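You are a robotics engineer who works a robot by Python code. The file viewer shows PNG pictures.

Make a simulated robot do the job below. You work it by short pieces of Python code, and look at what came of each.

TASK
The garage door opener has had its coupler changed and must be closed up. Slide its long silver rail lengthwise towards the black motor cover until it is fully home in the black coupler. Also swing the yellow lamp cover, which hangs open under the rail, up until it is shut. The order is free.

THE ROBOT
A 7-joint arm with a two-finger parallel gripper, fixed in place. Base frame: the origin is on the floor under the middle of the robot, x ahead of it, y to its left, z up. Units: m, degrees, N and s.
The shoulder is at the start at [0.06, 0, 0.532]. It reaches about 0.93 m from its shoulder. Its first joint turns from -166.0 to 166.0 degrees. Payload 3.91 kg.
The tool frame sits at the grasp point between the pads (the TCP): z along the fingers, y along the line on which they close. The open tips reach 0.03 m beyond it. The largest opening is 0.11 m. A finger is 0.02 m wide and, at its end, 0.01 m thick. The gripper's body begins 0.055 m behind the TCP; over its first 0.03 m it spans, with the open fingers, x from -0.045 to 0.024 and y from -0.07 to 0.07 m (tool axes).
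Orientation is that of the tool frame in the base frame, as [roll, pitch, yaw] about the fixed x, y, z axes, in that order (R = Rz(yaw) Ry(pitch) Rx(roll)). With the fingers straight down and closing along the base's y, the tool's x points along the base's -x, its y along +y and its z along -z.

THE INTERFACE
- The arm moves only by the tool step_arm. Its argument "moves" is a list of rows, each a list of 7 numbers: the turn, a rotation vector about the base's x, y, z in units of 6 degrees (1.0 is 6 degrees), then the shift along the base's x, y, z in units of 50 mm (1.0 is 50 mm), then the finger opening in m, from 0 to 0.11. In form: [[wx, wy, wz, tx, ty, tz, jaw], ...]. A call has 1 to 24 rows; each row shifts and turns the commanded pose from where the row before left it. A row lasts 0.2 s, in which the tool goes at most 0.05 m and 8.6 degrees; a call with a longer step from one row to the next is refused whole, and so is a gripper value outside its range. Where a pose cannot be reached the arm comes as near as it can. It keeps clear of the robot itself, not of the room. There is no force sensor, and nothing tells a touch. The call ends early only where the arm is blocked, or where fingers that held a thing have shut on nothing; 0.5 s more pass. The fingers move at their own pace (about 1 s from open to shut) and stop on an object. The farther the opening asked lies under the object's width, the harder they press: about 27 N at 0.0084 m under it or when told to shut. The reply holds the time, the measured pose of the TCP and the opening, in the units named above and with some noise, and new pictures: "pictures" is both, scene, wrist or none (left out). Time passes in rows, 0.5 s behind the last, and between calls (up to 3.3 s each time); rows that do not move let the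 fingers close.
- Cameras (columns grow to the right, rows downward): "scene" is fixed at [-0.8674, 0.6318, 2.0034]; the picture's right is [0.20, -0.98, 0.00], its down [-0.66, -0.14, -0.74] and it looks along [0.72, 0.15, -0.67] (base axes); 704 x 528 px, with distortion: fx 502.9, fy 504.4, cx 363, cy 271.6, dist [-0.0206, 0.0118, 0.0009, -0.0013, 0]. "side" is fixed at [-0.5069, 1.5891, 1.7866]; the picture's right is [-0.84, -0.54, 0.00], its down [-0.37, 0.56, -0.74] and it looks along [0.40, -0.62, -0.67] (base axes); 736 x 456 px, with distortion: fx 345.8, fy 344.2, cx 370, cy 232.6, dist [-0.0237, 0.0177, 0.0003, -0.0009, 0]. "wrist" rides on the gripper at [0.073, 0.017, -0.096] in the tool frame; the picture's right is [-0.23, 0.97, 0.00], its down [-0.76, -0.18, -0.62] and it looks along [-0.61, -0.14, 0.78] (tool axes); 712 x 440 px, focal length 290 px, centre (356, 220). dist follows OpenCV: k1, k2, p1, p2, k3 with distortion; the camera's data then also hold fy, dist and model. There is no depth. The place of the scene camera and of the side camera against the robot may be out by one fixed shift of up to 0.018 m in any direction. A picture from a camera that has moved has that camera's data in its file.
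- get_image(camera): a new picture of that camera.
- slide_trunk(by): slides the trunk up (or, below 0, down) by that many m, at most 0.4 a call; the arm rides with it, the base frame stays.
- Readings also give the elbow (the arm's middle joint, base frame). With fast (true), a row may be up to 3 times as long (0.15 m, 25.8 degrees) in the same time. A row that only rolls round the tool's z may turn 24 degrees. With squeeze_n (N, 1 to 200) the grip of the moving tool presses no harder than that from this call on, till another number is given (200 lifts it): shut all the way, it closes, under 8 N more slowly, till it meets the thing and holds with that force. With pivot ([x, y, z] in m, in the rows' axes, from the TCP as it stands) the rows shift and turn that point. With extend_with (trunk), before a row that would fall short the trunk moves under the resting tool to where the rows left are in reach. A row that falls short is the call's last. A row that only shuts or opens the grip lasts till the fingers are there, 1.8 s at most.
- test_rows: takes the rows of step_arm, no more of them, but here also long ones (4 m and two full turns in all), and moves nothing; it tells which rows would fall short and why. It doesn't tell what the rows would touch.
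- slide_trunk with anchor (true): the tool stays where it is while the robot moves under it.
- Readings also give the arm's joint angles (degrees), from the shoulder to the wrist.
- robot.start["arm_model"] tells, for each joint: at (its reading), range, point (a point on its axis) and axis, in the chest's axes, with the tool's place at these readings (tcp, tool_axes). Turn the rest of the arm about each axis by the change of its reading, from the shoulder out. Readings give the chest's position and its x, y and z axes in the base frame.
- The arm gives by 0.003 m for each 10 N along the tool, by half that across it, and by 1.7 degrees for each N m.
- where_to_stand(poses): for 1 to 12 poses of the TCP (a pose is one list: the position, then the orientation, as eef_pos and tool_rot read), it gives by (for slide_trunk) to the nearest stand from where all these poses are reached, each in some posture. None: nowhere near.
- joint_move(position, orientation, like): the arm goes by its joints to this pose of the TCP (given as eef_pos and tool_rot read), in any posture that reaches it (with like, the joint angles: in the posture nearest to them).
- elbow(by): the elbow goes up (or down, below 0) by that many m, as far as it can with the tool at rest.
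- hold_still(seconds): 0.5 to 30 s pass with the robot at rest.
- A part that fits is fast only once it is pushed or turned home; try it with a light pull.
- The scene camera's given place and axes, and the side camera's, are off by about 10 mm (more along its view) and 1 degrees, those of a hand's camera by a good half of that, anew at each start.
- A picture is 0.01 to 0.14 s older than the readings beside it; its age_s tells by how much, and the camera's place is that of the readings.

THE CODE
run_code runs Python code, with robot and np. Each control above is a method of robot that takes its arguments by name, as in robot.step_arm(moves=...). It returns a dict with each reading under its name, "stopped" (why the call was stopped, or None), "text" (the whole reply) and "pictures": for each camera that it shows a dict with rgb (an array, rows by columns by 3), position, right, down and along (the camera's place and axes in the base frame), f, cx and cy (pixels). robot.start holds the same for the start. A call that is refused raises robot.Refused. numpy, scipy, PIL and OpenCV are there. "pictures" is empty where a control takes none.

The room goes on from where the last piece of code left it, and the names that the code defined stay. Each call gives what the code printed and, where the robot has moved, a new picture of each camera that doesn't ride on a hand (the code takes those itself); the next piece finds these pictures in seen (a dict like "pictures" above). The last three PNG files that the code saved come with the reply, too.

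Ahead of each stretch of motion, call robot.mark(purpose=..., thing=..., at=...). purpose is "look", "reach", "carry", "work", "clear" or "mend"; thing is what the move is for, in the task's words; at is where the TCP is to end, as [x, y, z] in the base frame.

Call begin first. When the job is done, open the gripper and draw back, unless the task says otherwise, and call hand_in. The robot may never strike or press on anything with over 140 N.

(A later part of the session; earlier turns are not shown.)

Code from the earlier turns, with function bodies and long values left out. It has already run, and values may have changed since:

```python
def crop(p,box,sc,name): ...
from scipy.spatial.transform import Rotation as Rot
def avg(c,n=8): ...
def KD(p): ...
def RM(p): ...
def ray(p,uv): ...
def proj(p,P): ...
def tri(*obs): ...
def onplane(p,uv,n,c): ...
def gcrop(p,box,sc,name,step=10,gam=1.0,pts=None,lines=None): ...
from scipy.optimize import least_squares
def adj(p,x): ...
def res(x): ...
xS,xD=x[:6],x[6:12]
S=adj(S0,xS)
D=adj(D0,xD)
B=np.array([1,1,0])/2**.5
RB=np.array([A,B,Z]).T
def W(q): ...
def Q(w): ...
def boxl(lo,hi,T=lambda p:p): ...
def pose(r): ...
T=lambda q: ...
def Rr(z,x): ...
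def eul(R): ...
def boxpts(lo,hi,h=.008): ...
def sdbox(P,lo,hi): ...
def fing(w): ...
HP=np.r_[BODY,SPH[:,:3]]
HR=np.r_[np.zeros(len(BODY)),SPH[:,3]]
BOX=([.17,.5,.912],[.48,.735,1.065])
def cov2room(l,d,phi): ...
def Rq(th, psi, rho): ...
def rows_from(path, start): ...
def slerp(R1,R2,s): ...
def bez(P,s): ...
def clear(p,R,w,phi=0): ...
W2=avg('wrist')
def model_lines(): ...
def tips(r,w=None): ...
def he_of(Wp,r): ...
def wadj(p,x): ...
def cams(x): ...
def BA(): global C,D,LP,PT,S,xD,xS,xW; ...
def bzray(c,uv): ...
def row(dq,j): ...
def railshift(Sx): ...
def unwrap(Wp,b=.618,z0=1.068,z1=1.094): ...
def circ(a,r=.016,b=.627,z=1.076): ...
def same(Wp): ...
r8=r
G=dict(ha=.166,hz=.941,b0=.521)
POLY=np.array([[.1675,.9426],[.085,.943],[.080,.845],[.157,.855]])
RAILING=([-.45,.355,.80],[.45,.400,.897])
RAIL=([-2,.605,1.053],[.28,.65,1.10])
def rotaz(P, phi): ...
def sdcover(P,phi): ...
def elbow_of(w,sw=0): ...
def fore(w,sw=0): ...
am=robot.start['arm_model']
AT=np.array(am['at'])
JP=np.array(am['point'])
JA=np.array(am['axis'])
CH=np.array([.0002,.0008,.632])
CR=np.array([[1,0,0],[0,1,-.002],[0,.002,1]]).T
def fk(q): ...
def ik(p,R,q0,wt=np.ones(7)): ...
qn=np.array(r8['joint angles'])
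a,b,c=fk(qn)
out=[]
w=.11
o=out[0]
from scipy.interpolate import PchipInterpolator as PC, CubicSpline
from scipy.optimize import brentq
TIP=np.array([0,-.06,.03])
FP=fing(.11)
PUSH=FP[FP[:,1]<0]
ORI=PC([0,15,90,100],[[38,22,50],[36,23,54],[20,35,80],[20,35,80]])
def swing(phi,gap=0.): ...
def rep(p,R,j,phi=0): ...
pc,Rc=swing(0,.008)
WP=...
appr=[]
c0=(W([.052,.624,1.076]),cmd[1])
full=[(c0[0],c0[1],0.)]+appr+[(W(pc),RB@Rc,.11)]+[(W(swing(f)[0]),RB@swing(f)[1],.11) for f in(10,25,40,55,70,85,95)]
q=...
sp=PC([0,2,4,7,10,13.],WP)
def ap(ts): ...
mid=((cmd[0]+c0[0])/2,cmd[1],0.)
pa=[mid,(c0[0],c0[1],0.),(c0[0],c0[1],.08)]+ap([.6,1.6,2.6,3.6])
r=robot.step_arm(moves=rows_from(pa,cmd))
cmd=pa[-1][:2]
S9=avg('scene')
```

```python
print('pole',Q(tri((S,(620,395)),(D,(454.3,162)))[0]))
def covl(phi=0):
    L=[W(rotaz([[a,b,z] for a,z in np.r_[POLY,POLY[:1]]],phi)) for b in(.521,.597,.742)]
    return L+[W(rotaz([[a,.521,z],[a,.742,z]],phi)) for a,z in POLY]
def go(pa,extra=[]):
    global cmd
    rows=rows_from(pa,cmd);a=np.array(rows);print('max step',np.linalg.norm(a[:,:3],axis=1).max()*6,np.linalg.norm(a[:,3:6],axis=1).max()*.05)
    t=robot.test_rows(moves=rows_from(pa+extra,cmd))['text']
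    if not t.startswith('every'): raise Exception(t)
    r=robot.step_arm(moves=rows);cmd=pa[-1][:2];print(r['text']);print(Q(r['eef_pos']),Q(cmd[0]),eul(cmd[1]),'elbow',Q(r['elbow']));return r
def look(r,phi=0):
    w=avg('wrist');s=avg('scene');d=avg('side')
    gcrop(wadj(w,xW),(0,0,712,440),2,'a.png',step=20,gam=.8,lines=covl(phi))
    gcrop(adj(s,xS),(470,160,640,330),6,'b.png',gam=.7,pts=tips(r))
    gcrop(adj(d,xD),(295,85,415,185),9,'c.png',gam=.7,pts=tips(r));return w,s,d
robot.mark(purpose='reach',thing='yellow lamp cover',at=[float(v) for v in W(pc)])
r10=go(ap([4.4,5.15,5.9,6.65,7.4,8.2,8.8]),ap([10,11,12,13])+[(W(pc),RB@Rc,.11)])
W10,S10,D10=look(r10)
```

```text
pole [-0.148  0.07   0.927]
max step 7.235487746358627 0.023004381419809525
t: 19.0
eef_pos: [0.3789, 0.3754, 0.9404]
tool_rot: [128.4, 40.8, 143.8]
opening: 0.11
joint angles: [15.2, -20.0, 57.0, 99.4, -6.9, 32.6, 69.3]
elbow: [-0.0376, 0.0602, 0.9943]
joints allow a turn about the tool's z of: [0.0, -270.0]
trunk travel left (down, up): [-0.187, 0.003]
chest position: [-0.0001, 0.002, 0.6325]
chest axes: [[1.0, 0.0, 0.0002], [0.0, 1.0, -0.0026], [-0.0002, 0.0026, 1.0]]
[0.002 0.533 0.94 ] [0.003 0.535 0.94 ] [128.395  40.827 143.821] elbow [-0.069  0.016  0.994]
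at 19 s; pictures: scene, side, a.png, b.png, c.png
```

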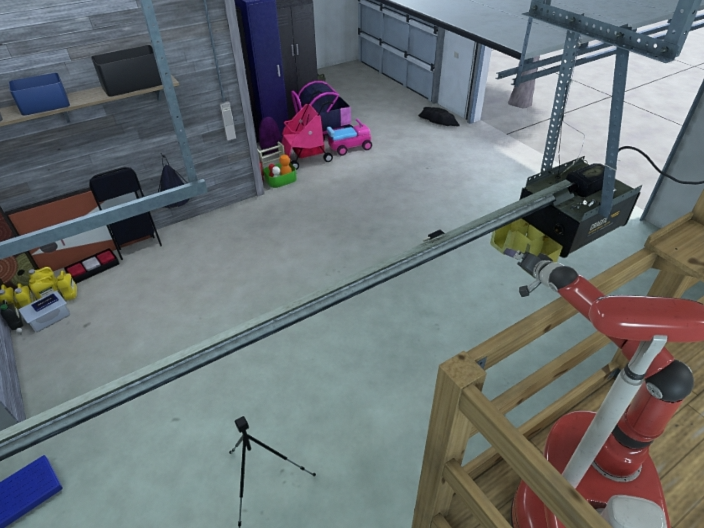

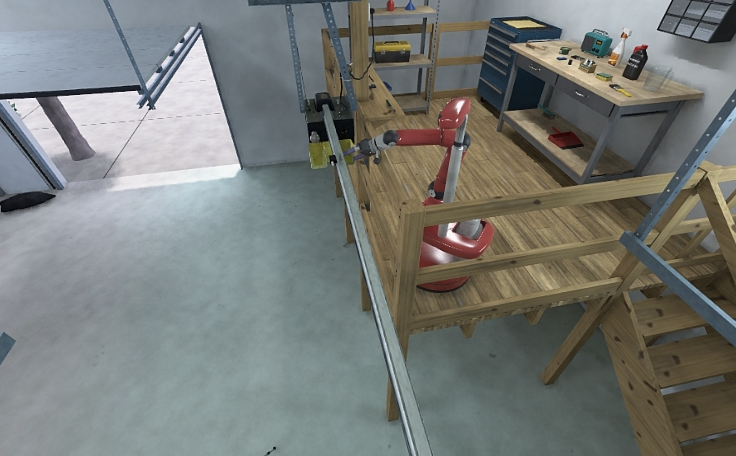

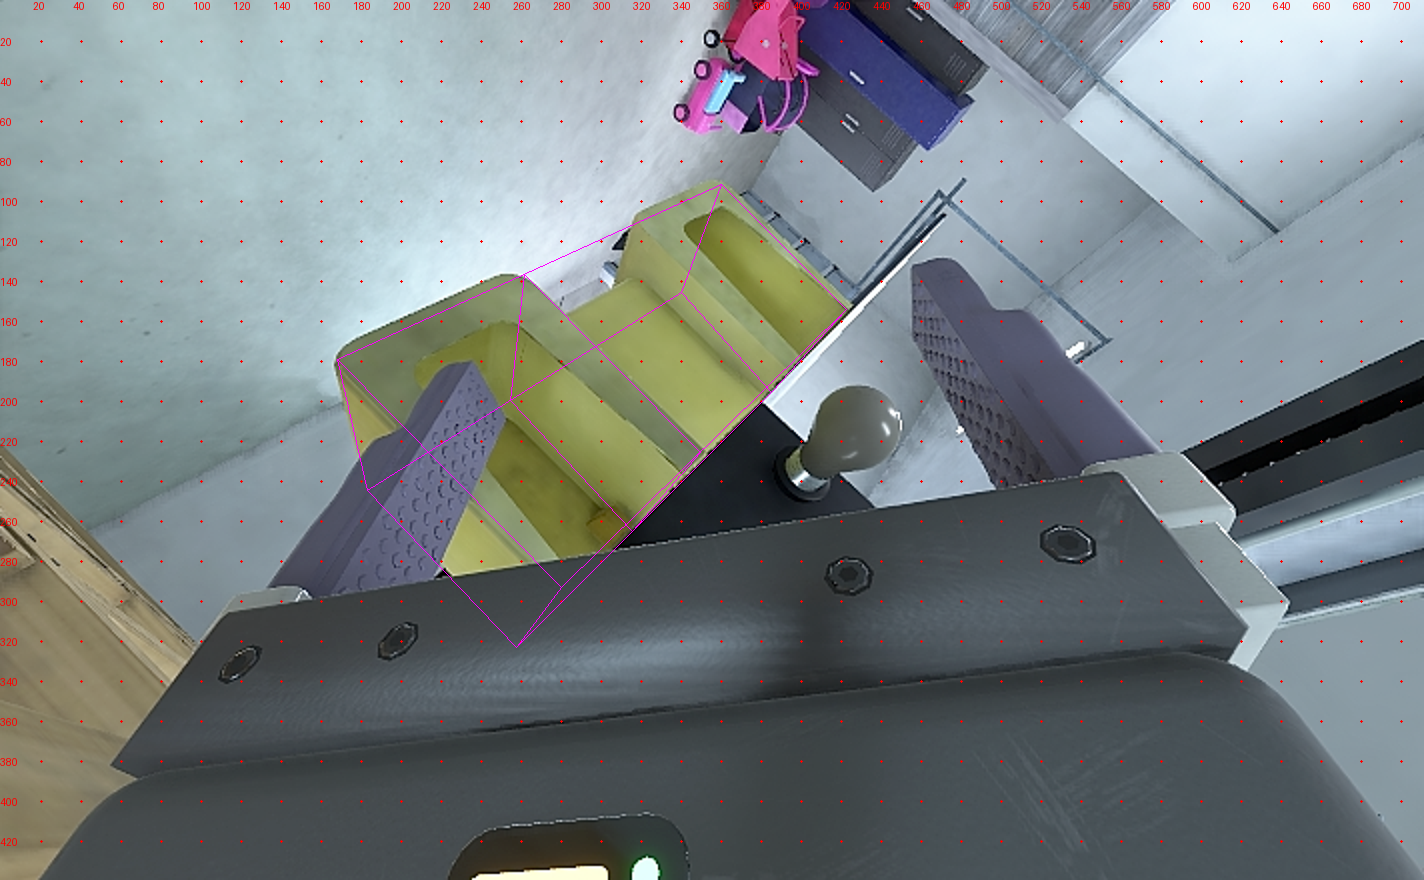

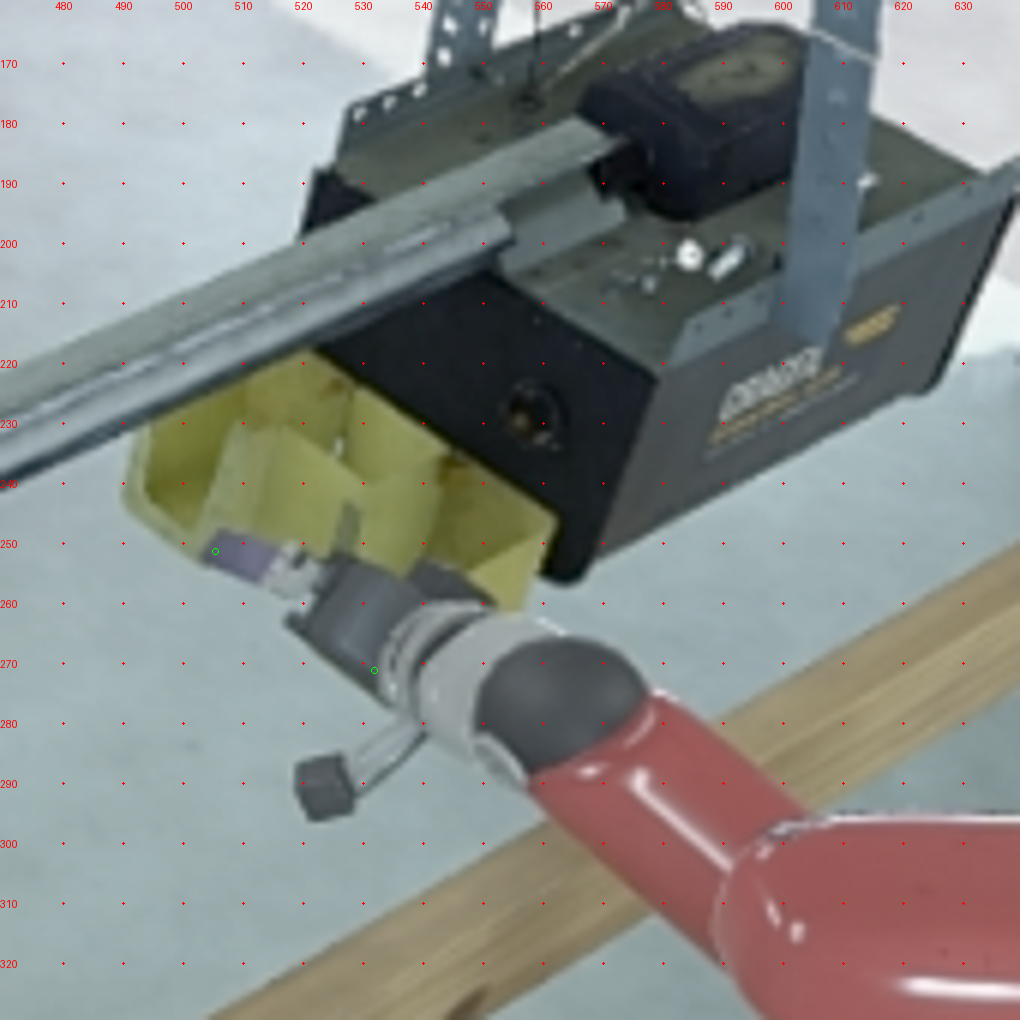

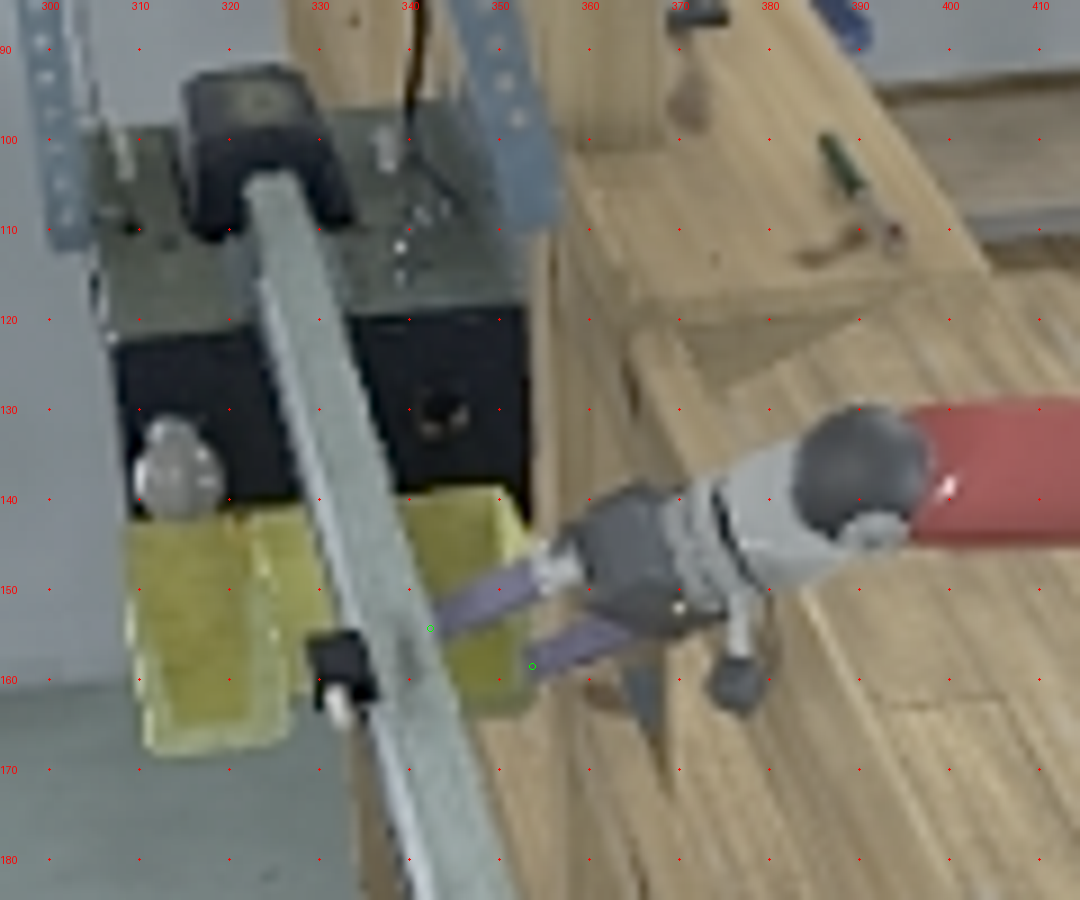

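```python
p,R=pose(r10);X=tri((S,(523.5,290.5)),(D,(376.3,160.3)))[0];print('cam housing in tool',R.T@(X-p))
c=wadj(W10,xW);print(Q(c['position']))
for uv in[(0,222.5),(98,321)]:
    print([Q(onplane(c,uv,B,b)) for b in(.39,.395,.40)])
gcrop(c,(0,180,200,440),4,'a.png',lines=[W([[a,b,z] for a in np.linspace(.02,.45,20)]) for b,z in[(.4,.897),(.4,.80)]])
ORI=PC([0,15,90,100],[[38,22,50],[36,22,54],[20,27,80],[20,27,80]])
for phi in range(0,101,10): print(phi,rep(*swing(phi),.11,min(phi,90)))
gcrop(S10,(580,280,704,460),6,'b.png',step=0,gam=.8);gcrop(D10,(390,85,490,220),8,'c.png',step=0,gam=.8)
```

```text
cam housing in tool [ 0.078  0.02  -0.112]
[-0.091  0.454  0.954]
[array([ 4.517,  0.39 , -2.394]), array([ 4.158,  0.395, -2.133]), array([ 3.799,  0.4  , -1.872])]
[array([ 5.513,  0.39 , -0.986]), array([ 5.077,  0.395, -0.835]), array([ 4.64 ,  0.4  , -0.684])]
0 [0.052 0.554 0.857 0.106 0.539 0.82  0.029 0.071 0.115 0.01  0.051 0.    0.034]
10 [0.03  0.553 0.869 0.086 0.539 0.834 0.034 0.092 0.108 0.022 0.06  0.    0.043]
20 [0.012 0.551 0.888 0.069 0.539 0.855 0.036 0.104 0.097 0.032 0.067 0.    0.056]
30 [-0.002  0.549  0.906  0.057  0.539  0.876  0.032  0.109  0.087  0.042  0.075  0.     0.066]
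40 [-0.013  0.547  0.925  0.049  0.539  0.899  0.029  0.113  0.078  0.052  0.081  0.     0.076]
50 [-0.02   0.547  0.942  0.043  0.541  0.92   0.031  0.119  0.07   0.053  0.088  0.     0.083]
60 [-0.022  0.549  0.961  0.043  0.544  0.944  0.037  0.12   0.064  0.054  0.094  0.     0.092]
70 [-0.019  0.55   0.98   0.047  0.546  0.966  0.046  0.117  0.059  0.055  0.098  0.     0.102]
80 [-0.012  0.552  0.998  0.054  0.549  0.988  0.058  0.11   0.047  0.056  0.102  0.     0.112]
90 [-0.001  0.555  1.017  0.065  0.551  1.007  0.072  0.099  0.029  0.057  0.104  0.     0.124]
100 [ 0.014  0.555  1.033  0.08   0.551  1.023  0.086  0.084  0.014  0.052  0.09  -0.011  0.135]
at 19 s; pictures: a.png, b.png, c.png
```

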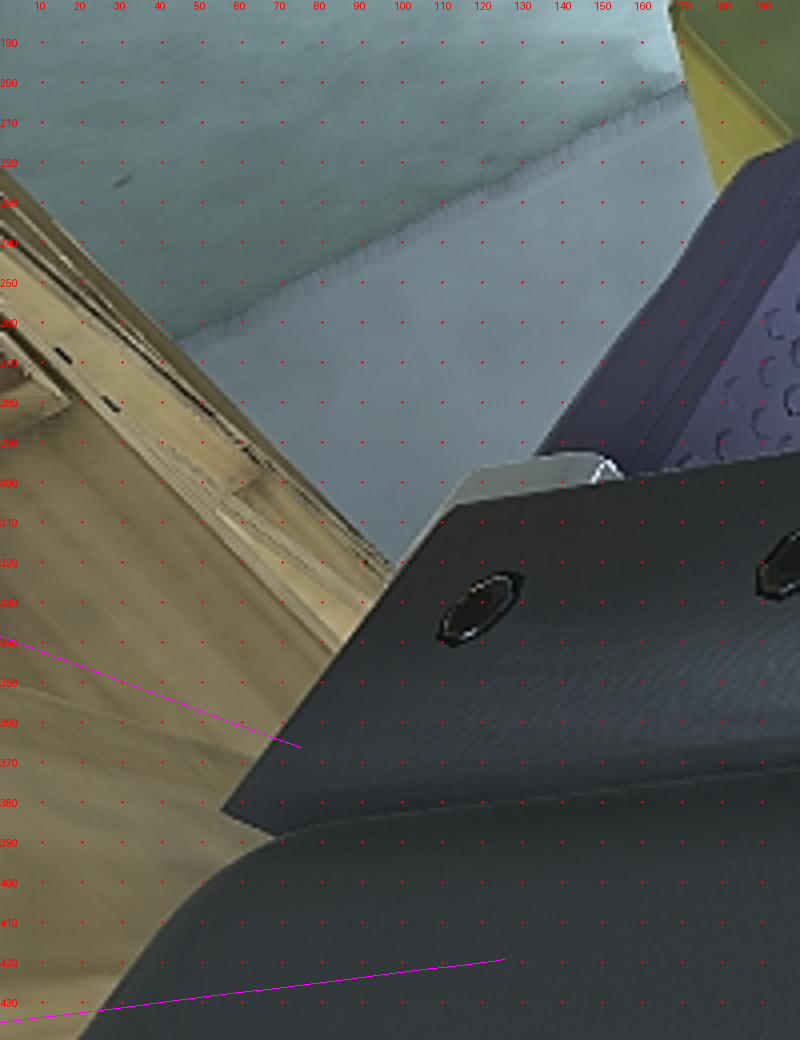

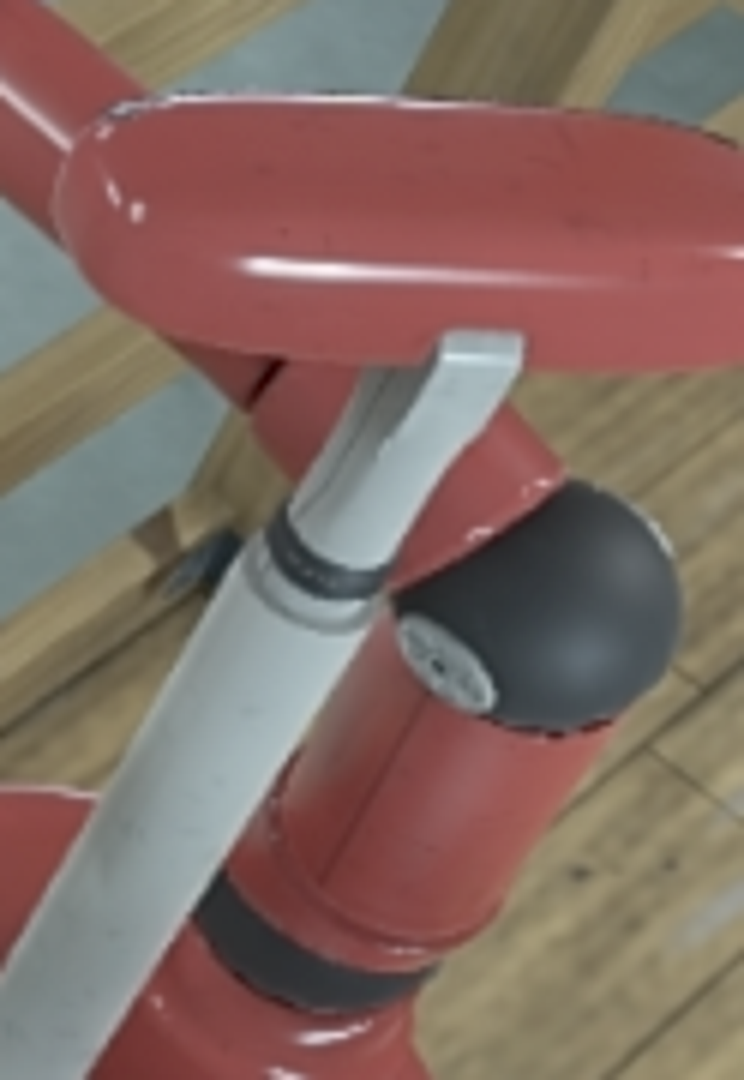

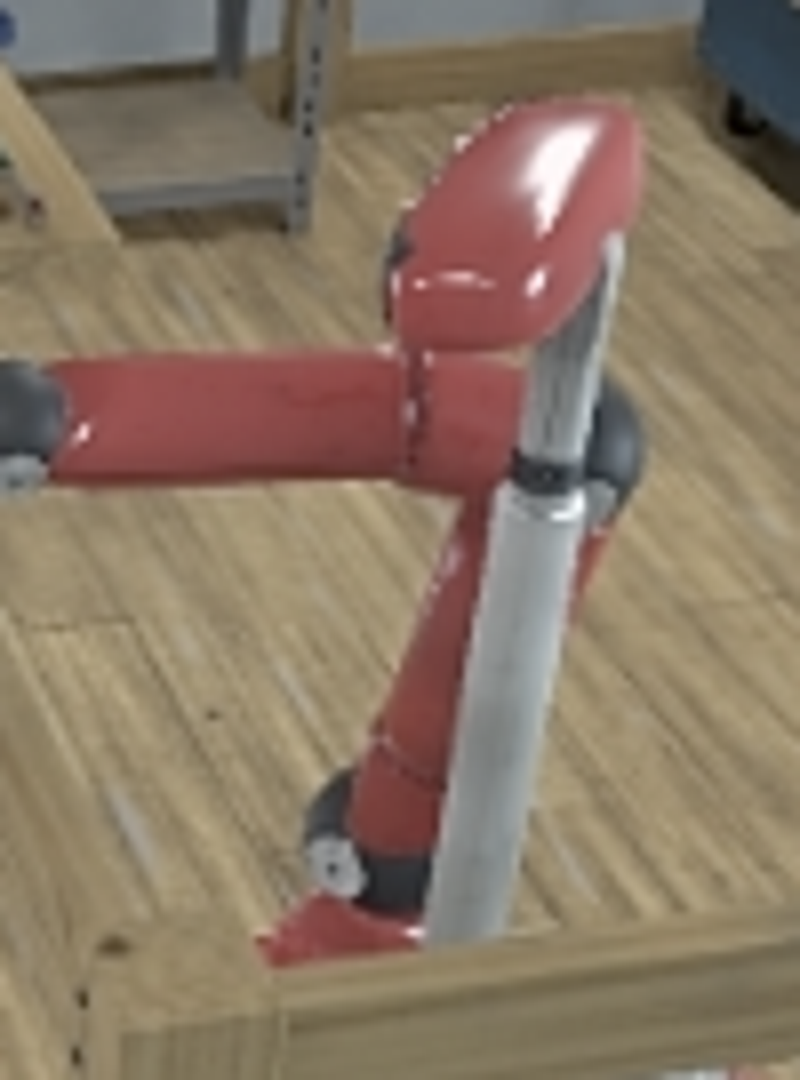

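```python
pa=ap([9.5,10.5,11.5,12.5])+[(W(q),RB@Rc,.11) for q in([.013,.554,.854],[.028,.554,.8495],[.043,.554,.850],[.050,.554,.854])]
phis=[3,8,14,20,26,32,38,43,46]
n0=len(pa);pa+=[(W(swing(f)[0]),RB@swing(f)[1],.11) for f in phis]
ok=True
for i,(p,R,j) in enumerate(pa):
    v=rep(Q(p),RB.T@R,j,0 if i<n0 else phis[i-n0]);print(v)
    if v[6]<.02 or (i<n0 and v[11]<.001): ok=False
assert ok
robot.mark(purpose='reach',thing='yellow lamp cover',at=[float(v) for v in pa[n0-1][0]])
r11=go(pa[:n0],pa[n0:]+[(W(swing(f)[0]),RB@swing(f)[1],.11) for f in(60,75,90)])
W11,S11,D11=look(r11)
```

```text
[0.003 0.54  0.921 0.051 0.53  0.875 0.036 0.114 0.081 0.057 0.101 0.021 0.081]
[0.003 0.545 0.9   0.054 0.533 0.857 0.031 0.117 0.089 0.051 0.1   0.017 0.067]
[0.005 0.549 0.882 0.057 0.535 0.842 0.033 0.117 0.099 0.046 0.098 0.013 0.054]
[0.008 0.553 0.867 0.062 0.538 0.829 0.034 0.114 0.108 0.04  0.095 0.013 0.043]
[0.013 0.554 0.854 0.067 0.539 0.817 0.027 0.11  0.117 0.035 0.09  0.014 0.031]
[0.028 0.554 0.85  0.082 0.539 0.813 0.024 0.096 0.121 0.026 0.074 0.008 0.027]
[0.043 0.554 0.85  0.097 0.539 0.813 0.024 0.081 0.12  0.016 0.059 0.004 0.027]
[0.05  0.554 0.854 0.104 0.539 0.817 0.027 0.074 0.117 0.012 0.053 0.003 0.031]
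[0.045 0.554 0.86  0.1   0.539 0.824 0.03  0.078 0.113 0.014 0.054 0.    0.036]
[0.034 0.553 0.866 0.089 0.539 0.831 0.033 0.088 0.11  0.02  0.059 0.    0.041]
[0.022 0.552 0.875 0.078 0.539 0.841 0.036 0.1   0.105 0.026 0.063 0.    0.047]
[0.012 0.551 0.888 0.069 0.539 0.855 0.036 0.104 0.097 0.032 0.067 0.    0.056]
[0.003 0.55  0.898 0.061 0.539 0.867 0.034 0.107 0.091 0.038 0.072 0.    0.062]
[-0.005  0.548  0.909  0.055  0.539  0.88   0.031  0.109  0.085  0.044  0.076  0.     0.068]
[-0.011  0.547  0.921  0.05   0.539  0.894  0.029  0.112  0.079  0.05   0.08   0.     0.074]
[-0.015  0.547  0.93   0.047  0.54   0.906  0.029  0.115  0.075  0.053  0.083  0.     0.079]
[-0.017  0.547  0.936  0.046  0.54   0.913  0.03   0.116  0.073  0.053  0.085  0.     0.081]
max step 4.99305349369415 0.021781752002618365
t: 20.9
eef_pos: [0.415, 0.366, 0.8504]
tool_rot: [148.0, 47.6, 158.0]
opening: 0.1075
joint angles: [28.7, -15.2, 72.6, 105.5, -21.4, 31.6, 71.4]
elbow: [0.0013, 0.0717, 0.996]
joints allow a turn about the tool's z of: [20.0, -260.0]
trunk travel left (down, up): [-0.187, 0.003]
chest position: [-0.0007, 0.0044, 0.6326]
chest axes: [[1.0, 0.0023, 0.002], [-0.0023, 1.0, -0.0066], [-0.002, 0.0065, 1.0]]
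[0.035 0.552 0.85 ] [0.05  0.554 0.854] [149.979  48.755 160.312] elbow [-0.05   0.052  0.996]
at 21 s; pictures: scene, side, a.png, b.png, c.png
```

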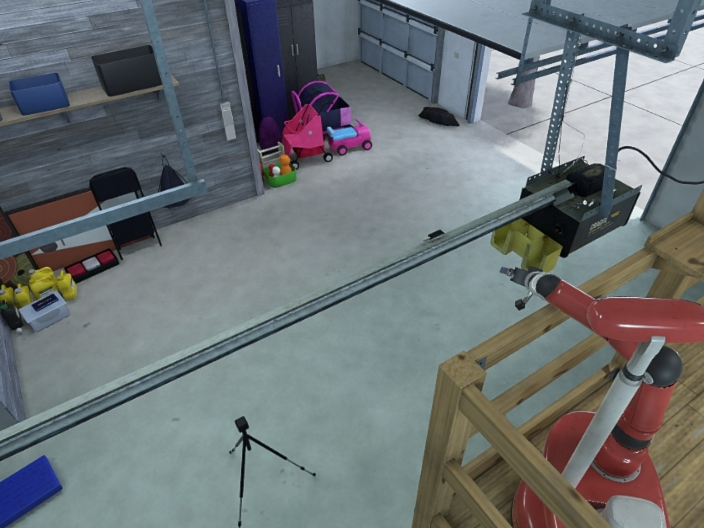

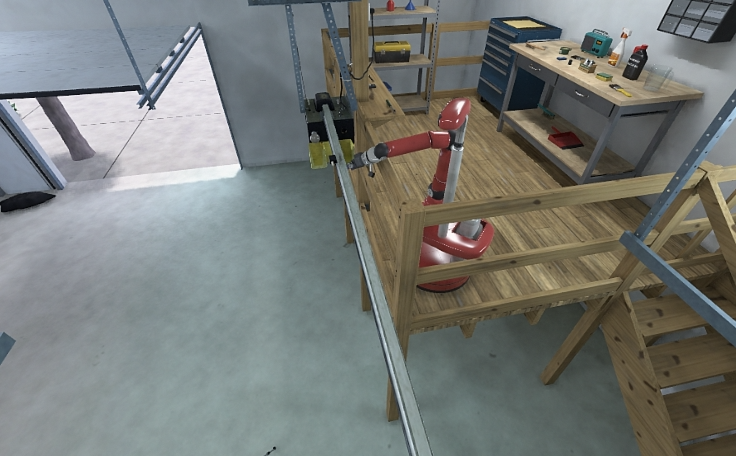

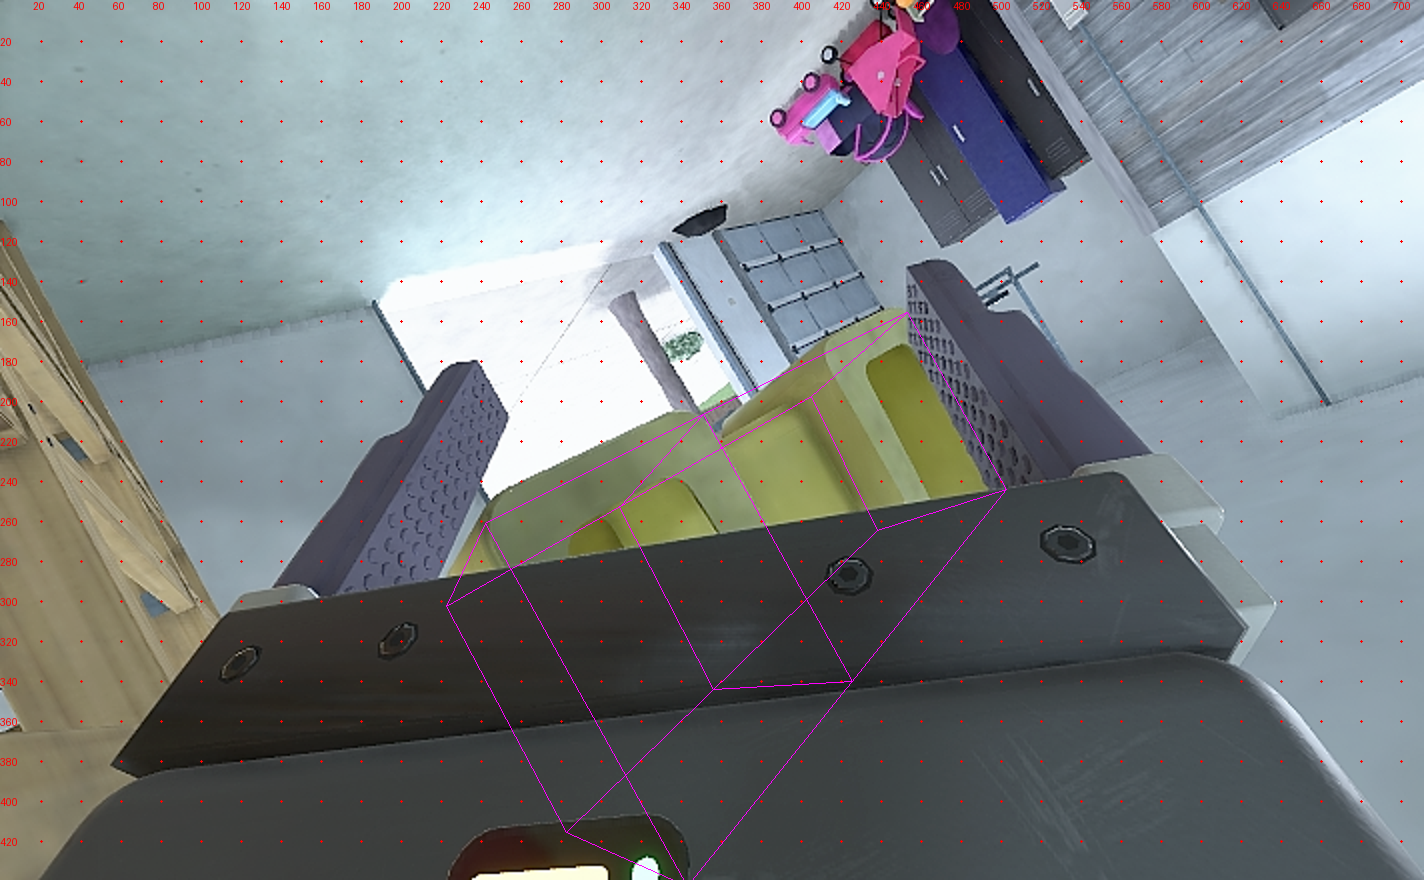

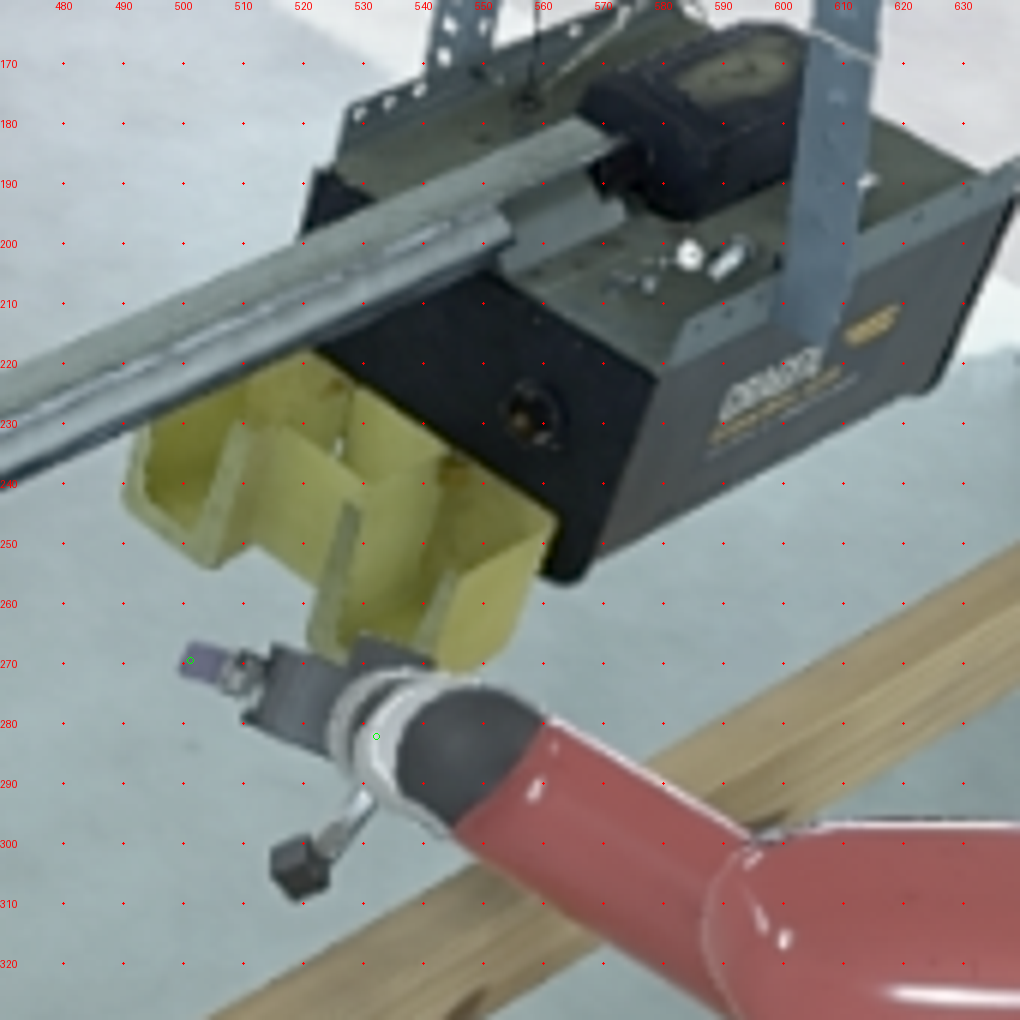

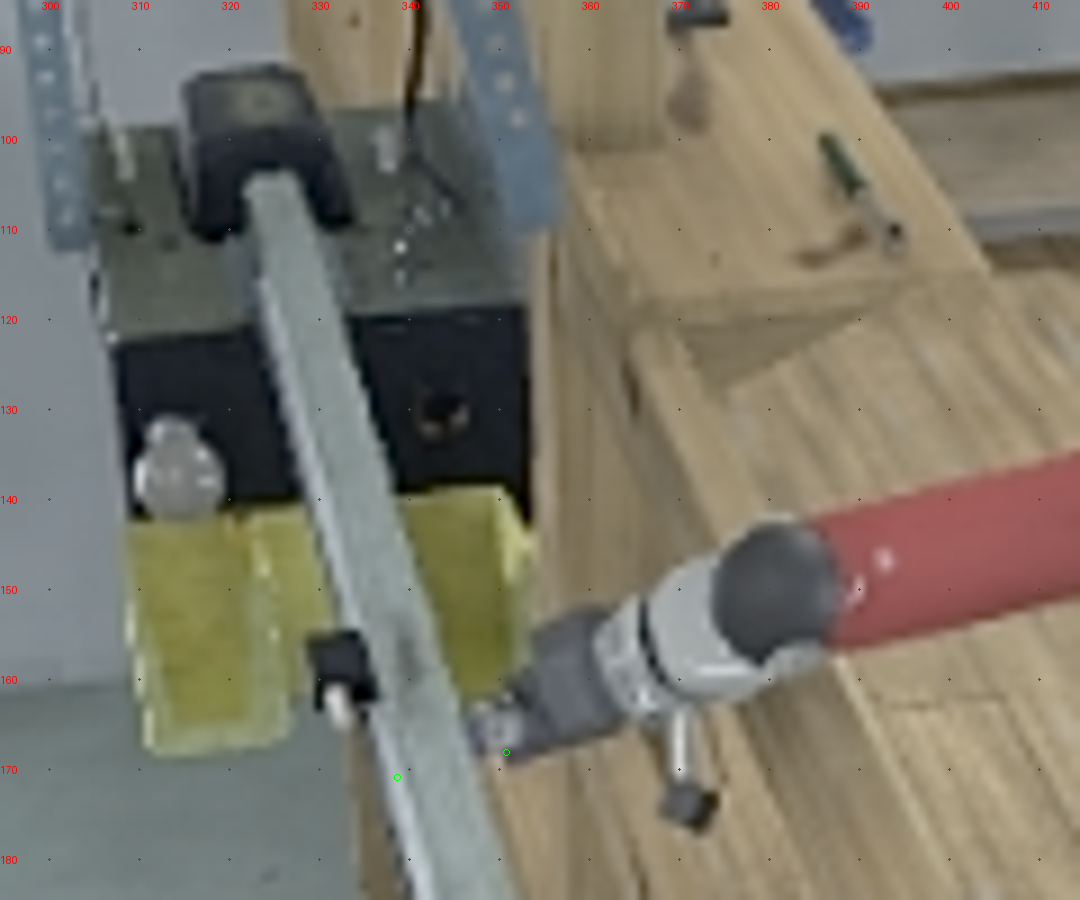

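```python
np.set_printoptions(precision=4,suppress=True,linewidth=170)
p,R=pose(r11);print('rot dev',Q(np.degrees(Rot.from_matrix(R@cmd[1].T).as_rotvec())),Q(p-cmd[0]))
q=Q(p);Rm=RB.T@R;print(Rm)
print(rep(q,Rm,.1075))
for x,y in[(-.01,-.054),(-.01,-.069),(.01,-.069)]:
    print(x,y,[q+Rm@[x,y,z] for z in(.03,.01,-.01,-.03,-.05)])
print('corner in tool',Rm.T@(np.array([.08,.521,.845])-q))
c=wadj(W11,xW);c10=wadj(W10,xW);c2=wadj(W2,xW)
def plane(c,u,v):
    o,d1=ray(c,u);_,d2=ray(c,v);n=np.cross(d1,d2);n/=np.linalg.norm(n);return Q(n),n@o
gcrop(c,(140,160,380,310),6,'a.png',gam=.8)
gcrop(c10,(150,120,320,300),6,'b.png',gam=.8)
```

```text
rot dev [ 0.7314  1.5938 -0.8375] [-0.0154 -0.0017 -0.0036]
[[-0.6207 -0.6916  0.3694]
 [-0.2635  0.6277  0.7325]
 [-0.7385  0.3573 -0.5718]]
[0.0346 0.5523 0.8504 0.0872 0.5366 0.8118 0.0227 0.0898 0.1207 0.0228 0.0659 0.0061 0.0277]
-0.01 -0.054 [array([0.0893, 0.543 , 0.8213]), array([0.0819, 0.5283, 0.8328]), array([0.0745, 0.5137, 0.8442]), array([0.0671, 0.499 , 0.8556]), array([0.0597, 0.4844, 0.8671])]
-0.01 -0.069 [array([0.0997, 0.5335, 0.816 ]), array([0.0923, 0.5189, 0.8274]), array([0.0849, 0.5042, 0.8388]), array([0.0775, 0.4896, 0.8503]), array([0.0701, 0.4749, 0.8617])]
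0.01 -0.069 [array([0.0872, 0.5283, 0.8012]), array([0.0799, 0.5136, 0.8126]), array([0.0725, 0.499 , 0.8241]), array([0.0651, 0.4843, 0.8355]), array([0.0577, 0.4697, 0.847 ])]
corner in tool [-0.0159 -0.0529 -0.003 ]
at 21 s; pictures: a.png, b.png
```

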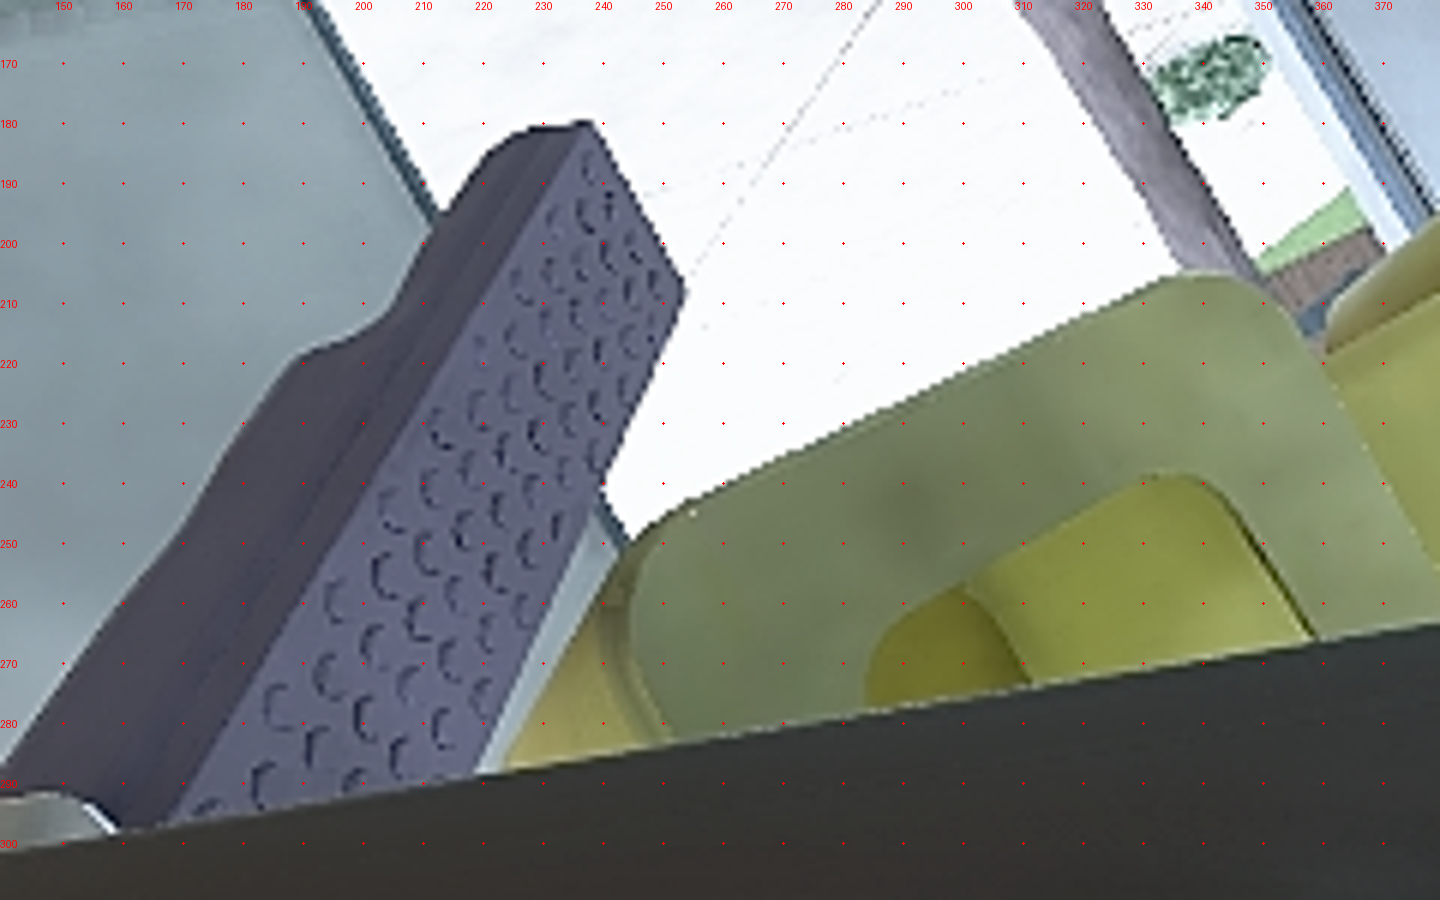

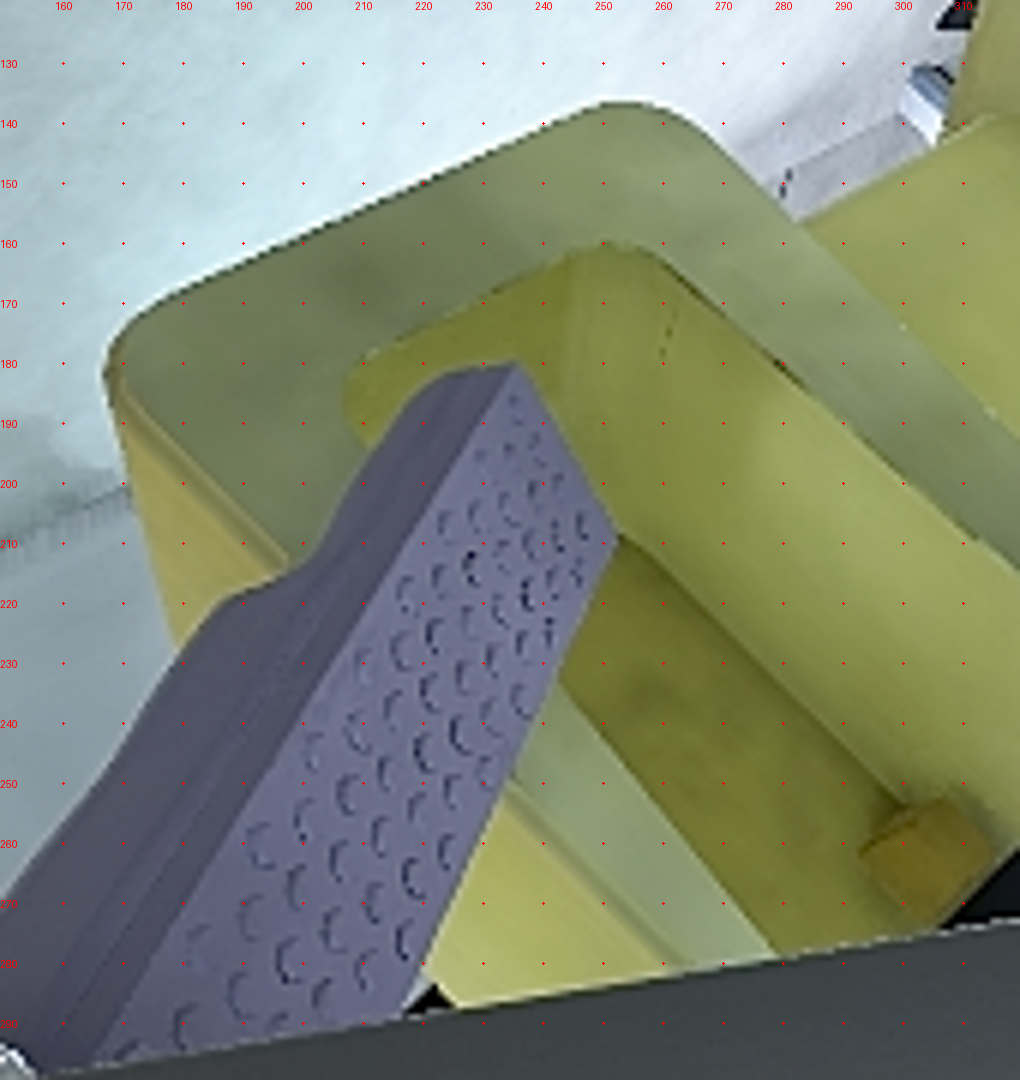

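```python
def bzl(c,uv):
    o,d=ray(c,uv);o=Q(o);d=Q(d);n=np.array([d[2],-d[1]]);n/=np.linalg.norm(n);return n,n@o[1:]
def bzx(*obs):
    L=[bzl(*o) for o in obs];return np.linalg.lstsq(np.array([l[0] for l in L]),np.array([l[1] for l in L]),rcond=None)[0]
print('railing top far edge',bzx((c10,(15,422.7)),(c2,(60,191)),(S,(560,297.3))),'bottom',bzx((c10,(30,358.5)),(c,(30,365))))
G['b0']=.518;POLY=np.array([[.1675,.9426],[.081,.943],[.078,.840],[.16,.843]])
LT=PC([0,45,90,110],[.106,.111,.102,.102])
def swing(phi,gap=0.):
    R=Rq(*ORI(np.clip(phi,0,100)))
    bt=.538+.013*np.clip((phi-35)/50,0,1)
    t0=rotaz([LT(phi),bt,.841],phi);n=rotaz([G['ha'],0,G['hz']-1],phi)-[G['ha'],0,G['hz']]
    p=t0-R@TIP
    k=brentq(lambda k:sdcover(PUSH@R.T+p+k*n,phi).min()-1e-4,-.012,.06)
    return p+(k+gap)*n,R
print(swing(0)[0])
pa=[(W(q),RB@Rc,.11) for q in([.041,.5535,.848],[.037,.553,.8435],[.044,.553,.843],[.051,.553,.844])]
for p,R,j in pa: print(rep(Q(p),RB.T@R,j))
robot.mark(purpose='mend',thing='yellow lamp cover',at=[float(v) for v in pa[-1][0]])
r12=go(pa,[(W(swing(f)[0]),RB@swing(f)[1],.11) for f in(0,15,30,45,60,75,90)])
W12,S12,D12=look(r12)
```

```text
railing top far edge [0.3984 0.8881] bottom [0.397 0.809]
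[0.0521 0.5534 0.8502]
[0.041  0.5535 0.848  0.0949 0.5381 0.8111 0.022  0.0837 0.1221 0.0132 0.0593 0.0007 0.0251]
[0.037  0.553  0.8435 0.0909 0.5376 0.8066 0.0178 0.0888 0.126  0.016  0.0632 0.0036 0.0206]
[0.044  0.553  0.843  0.0979 0.5376 0.8061 0.0173 0.0822 0.1264 0.0122 0.0562 0.0044 0.0201]
[0.051  0.553  0.844  0.1049 0.5376 0.8071 0.0182 0.0753 0.1256 0.0069 0.0492 0.0036 0.0211]
max step 0.0 0.010828203913853836
t: 22.2
eef_pos: [0.4262, 0.3544, 0.8441]
tool_rot: [149.6, 48.6, 160.0]
opening: 0.11
joint angles: [29.4, -14.5, 72.5, 106.8, -22.9, 29.9, 70.0]
elbow: [0.0056, 0.0717, 1.0]
joints allow a turn about the tool's z of: [20.0, -260.0]
trunk travel left (down, up): [-0.187, 0.003]
chest position: [-0.0004, 0.0007, 0.6333]
chest axes: [[1.0, 0.0, -0.0003], [0.0, 1.0, -0.0026], [0.0003, 0.0026, 1.0]]
[0.0508 0.552  0.8441] [0.051 0.553 0.844] [149.9789  48.755  160.3124] elbow [-0.0467  0.0547  1.    ]
at 22 s; pictures: scene, side, a.png, b.png, c.png
```

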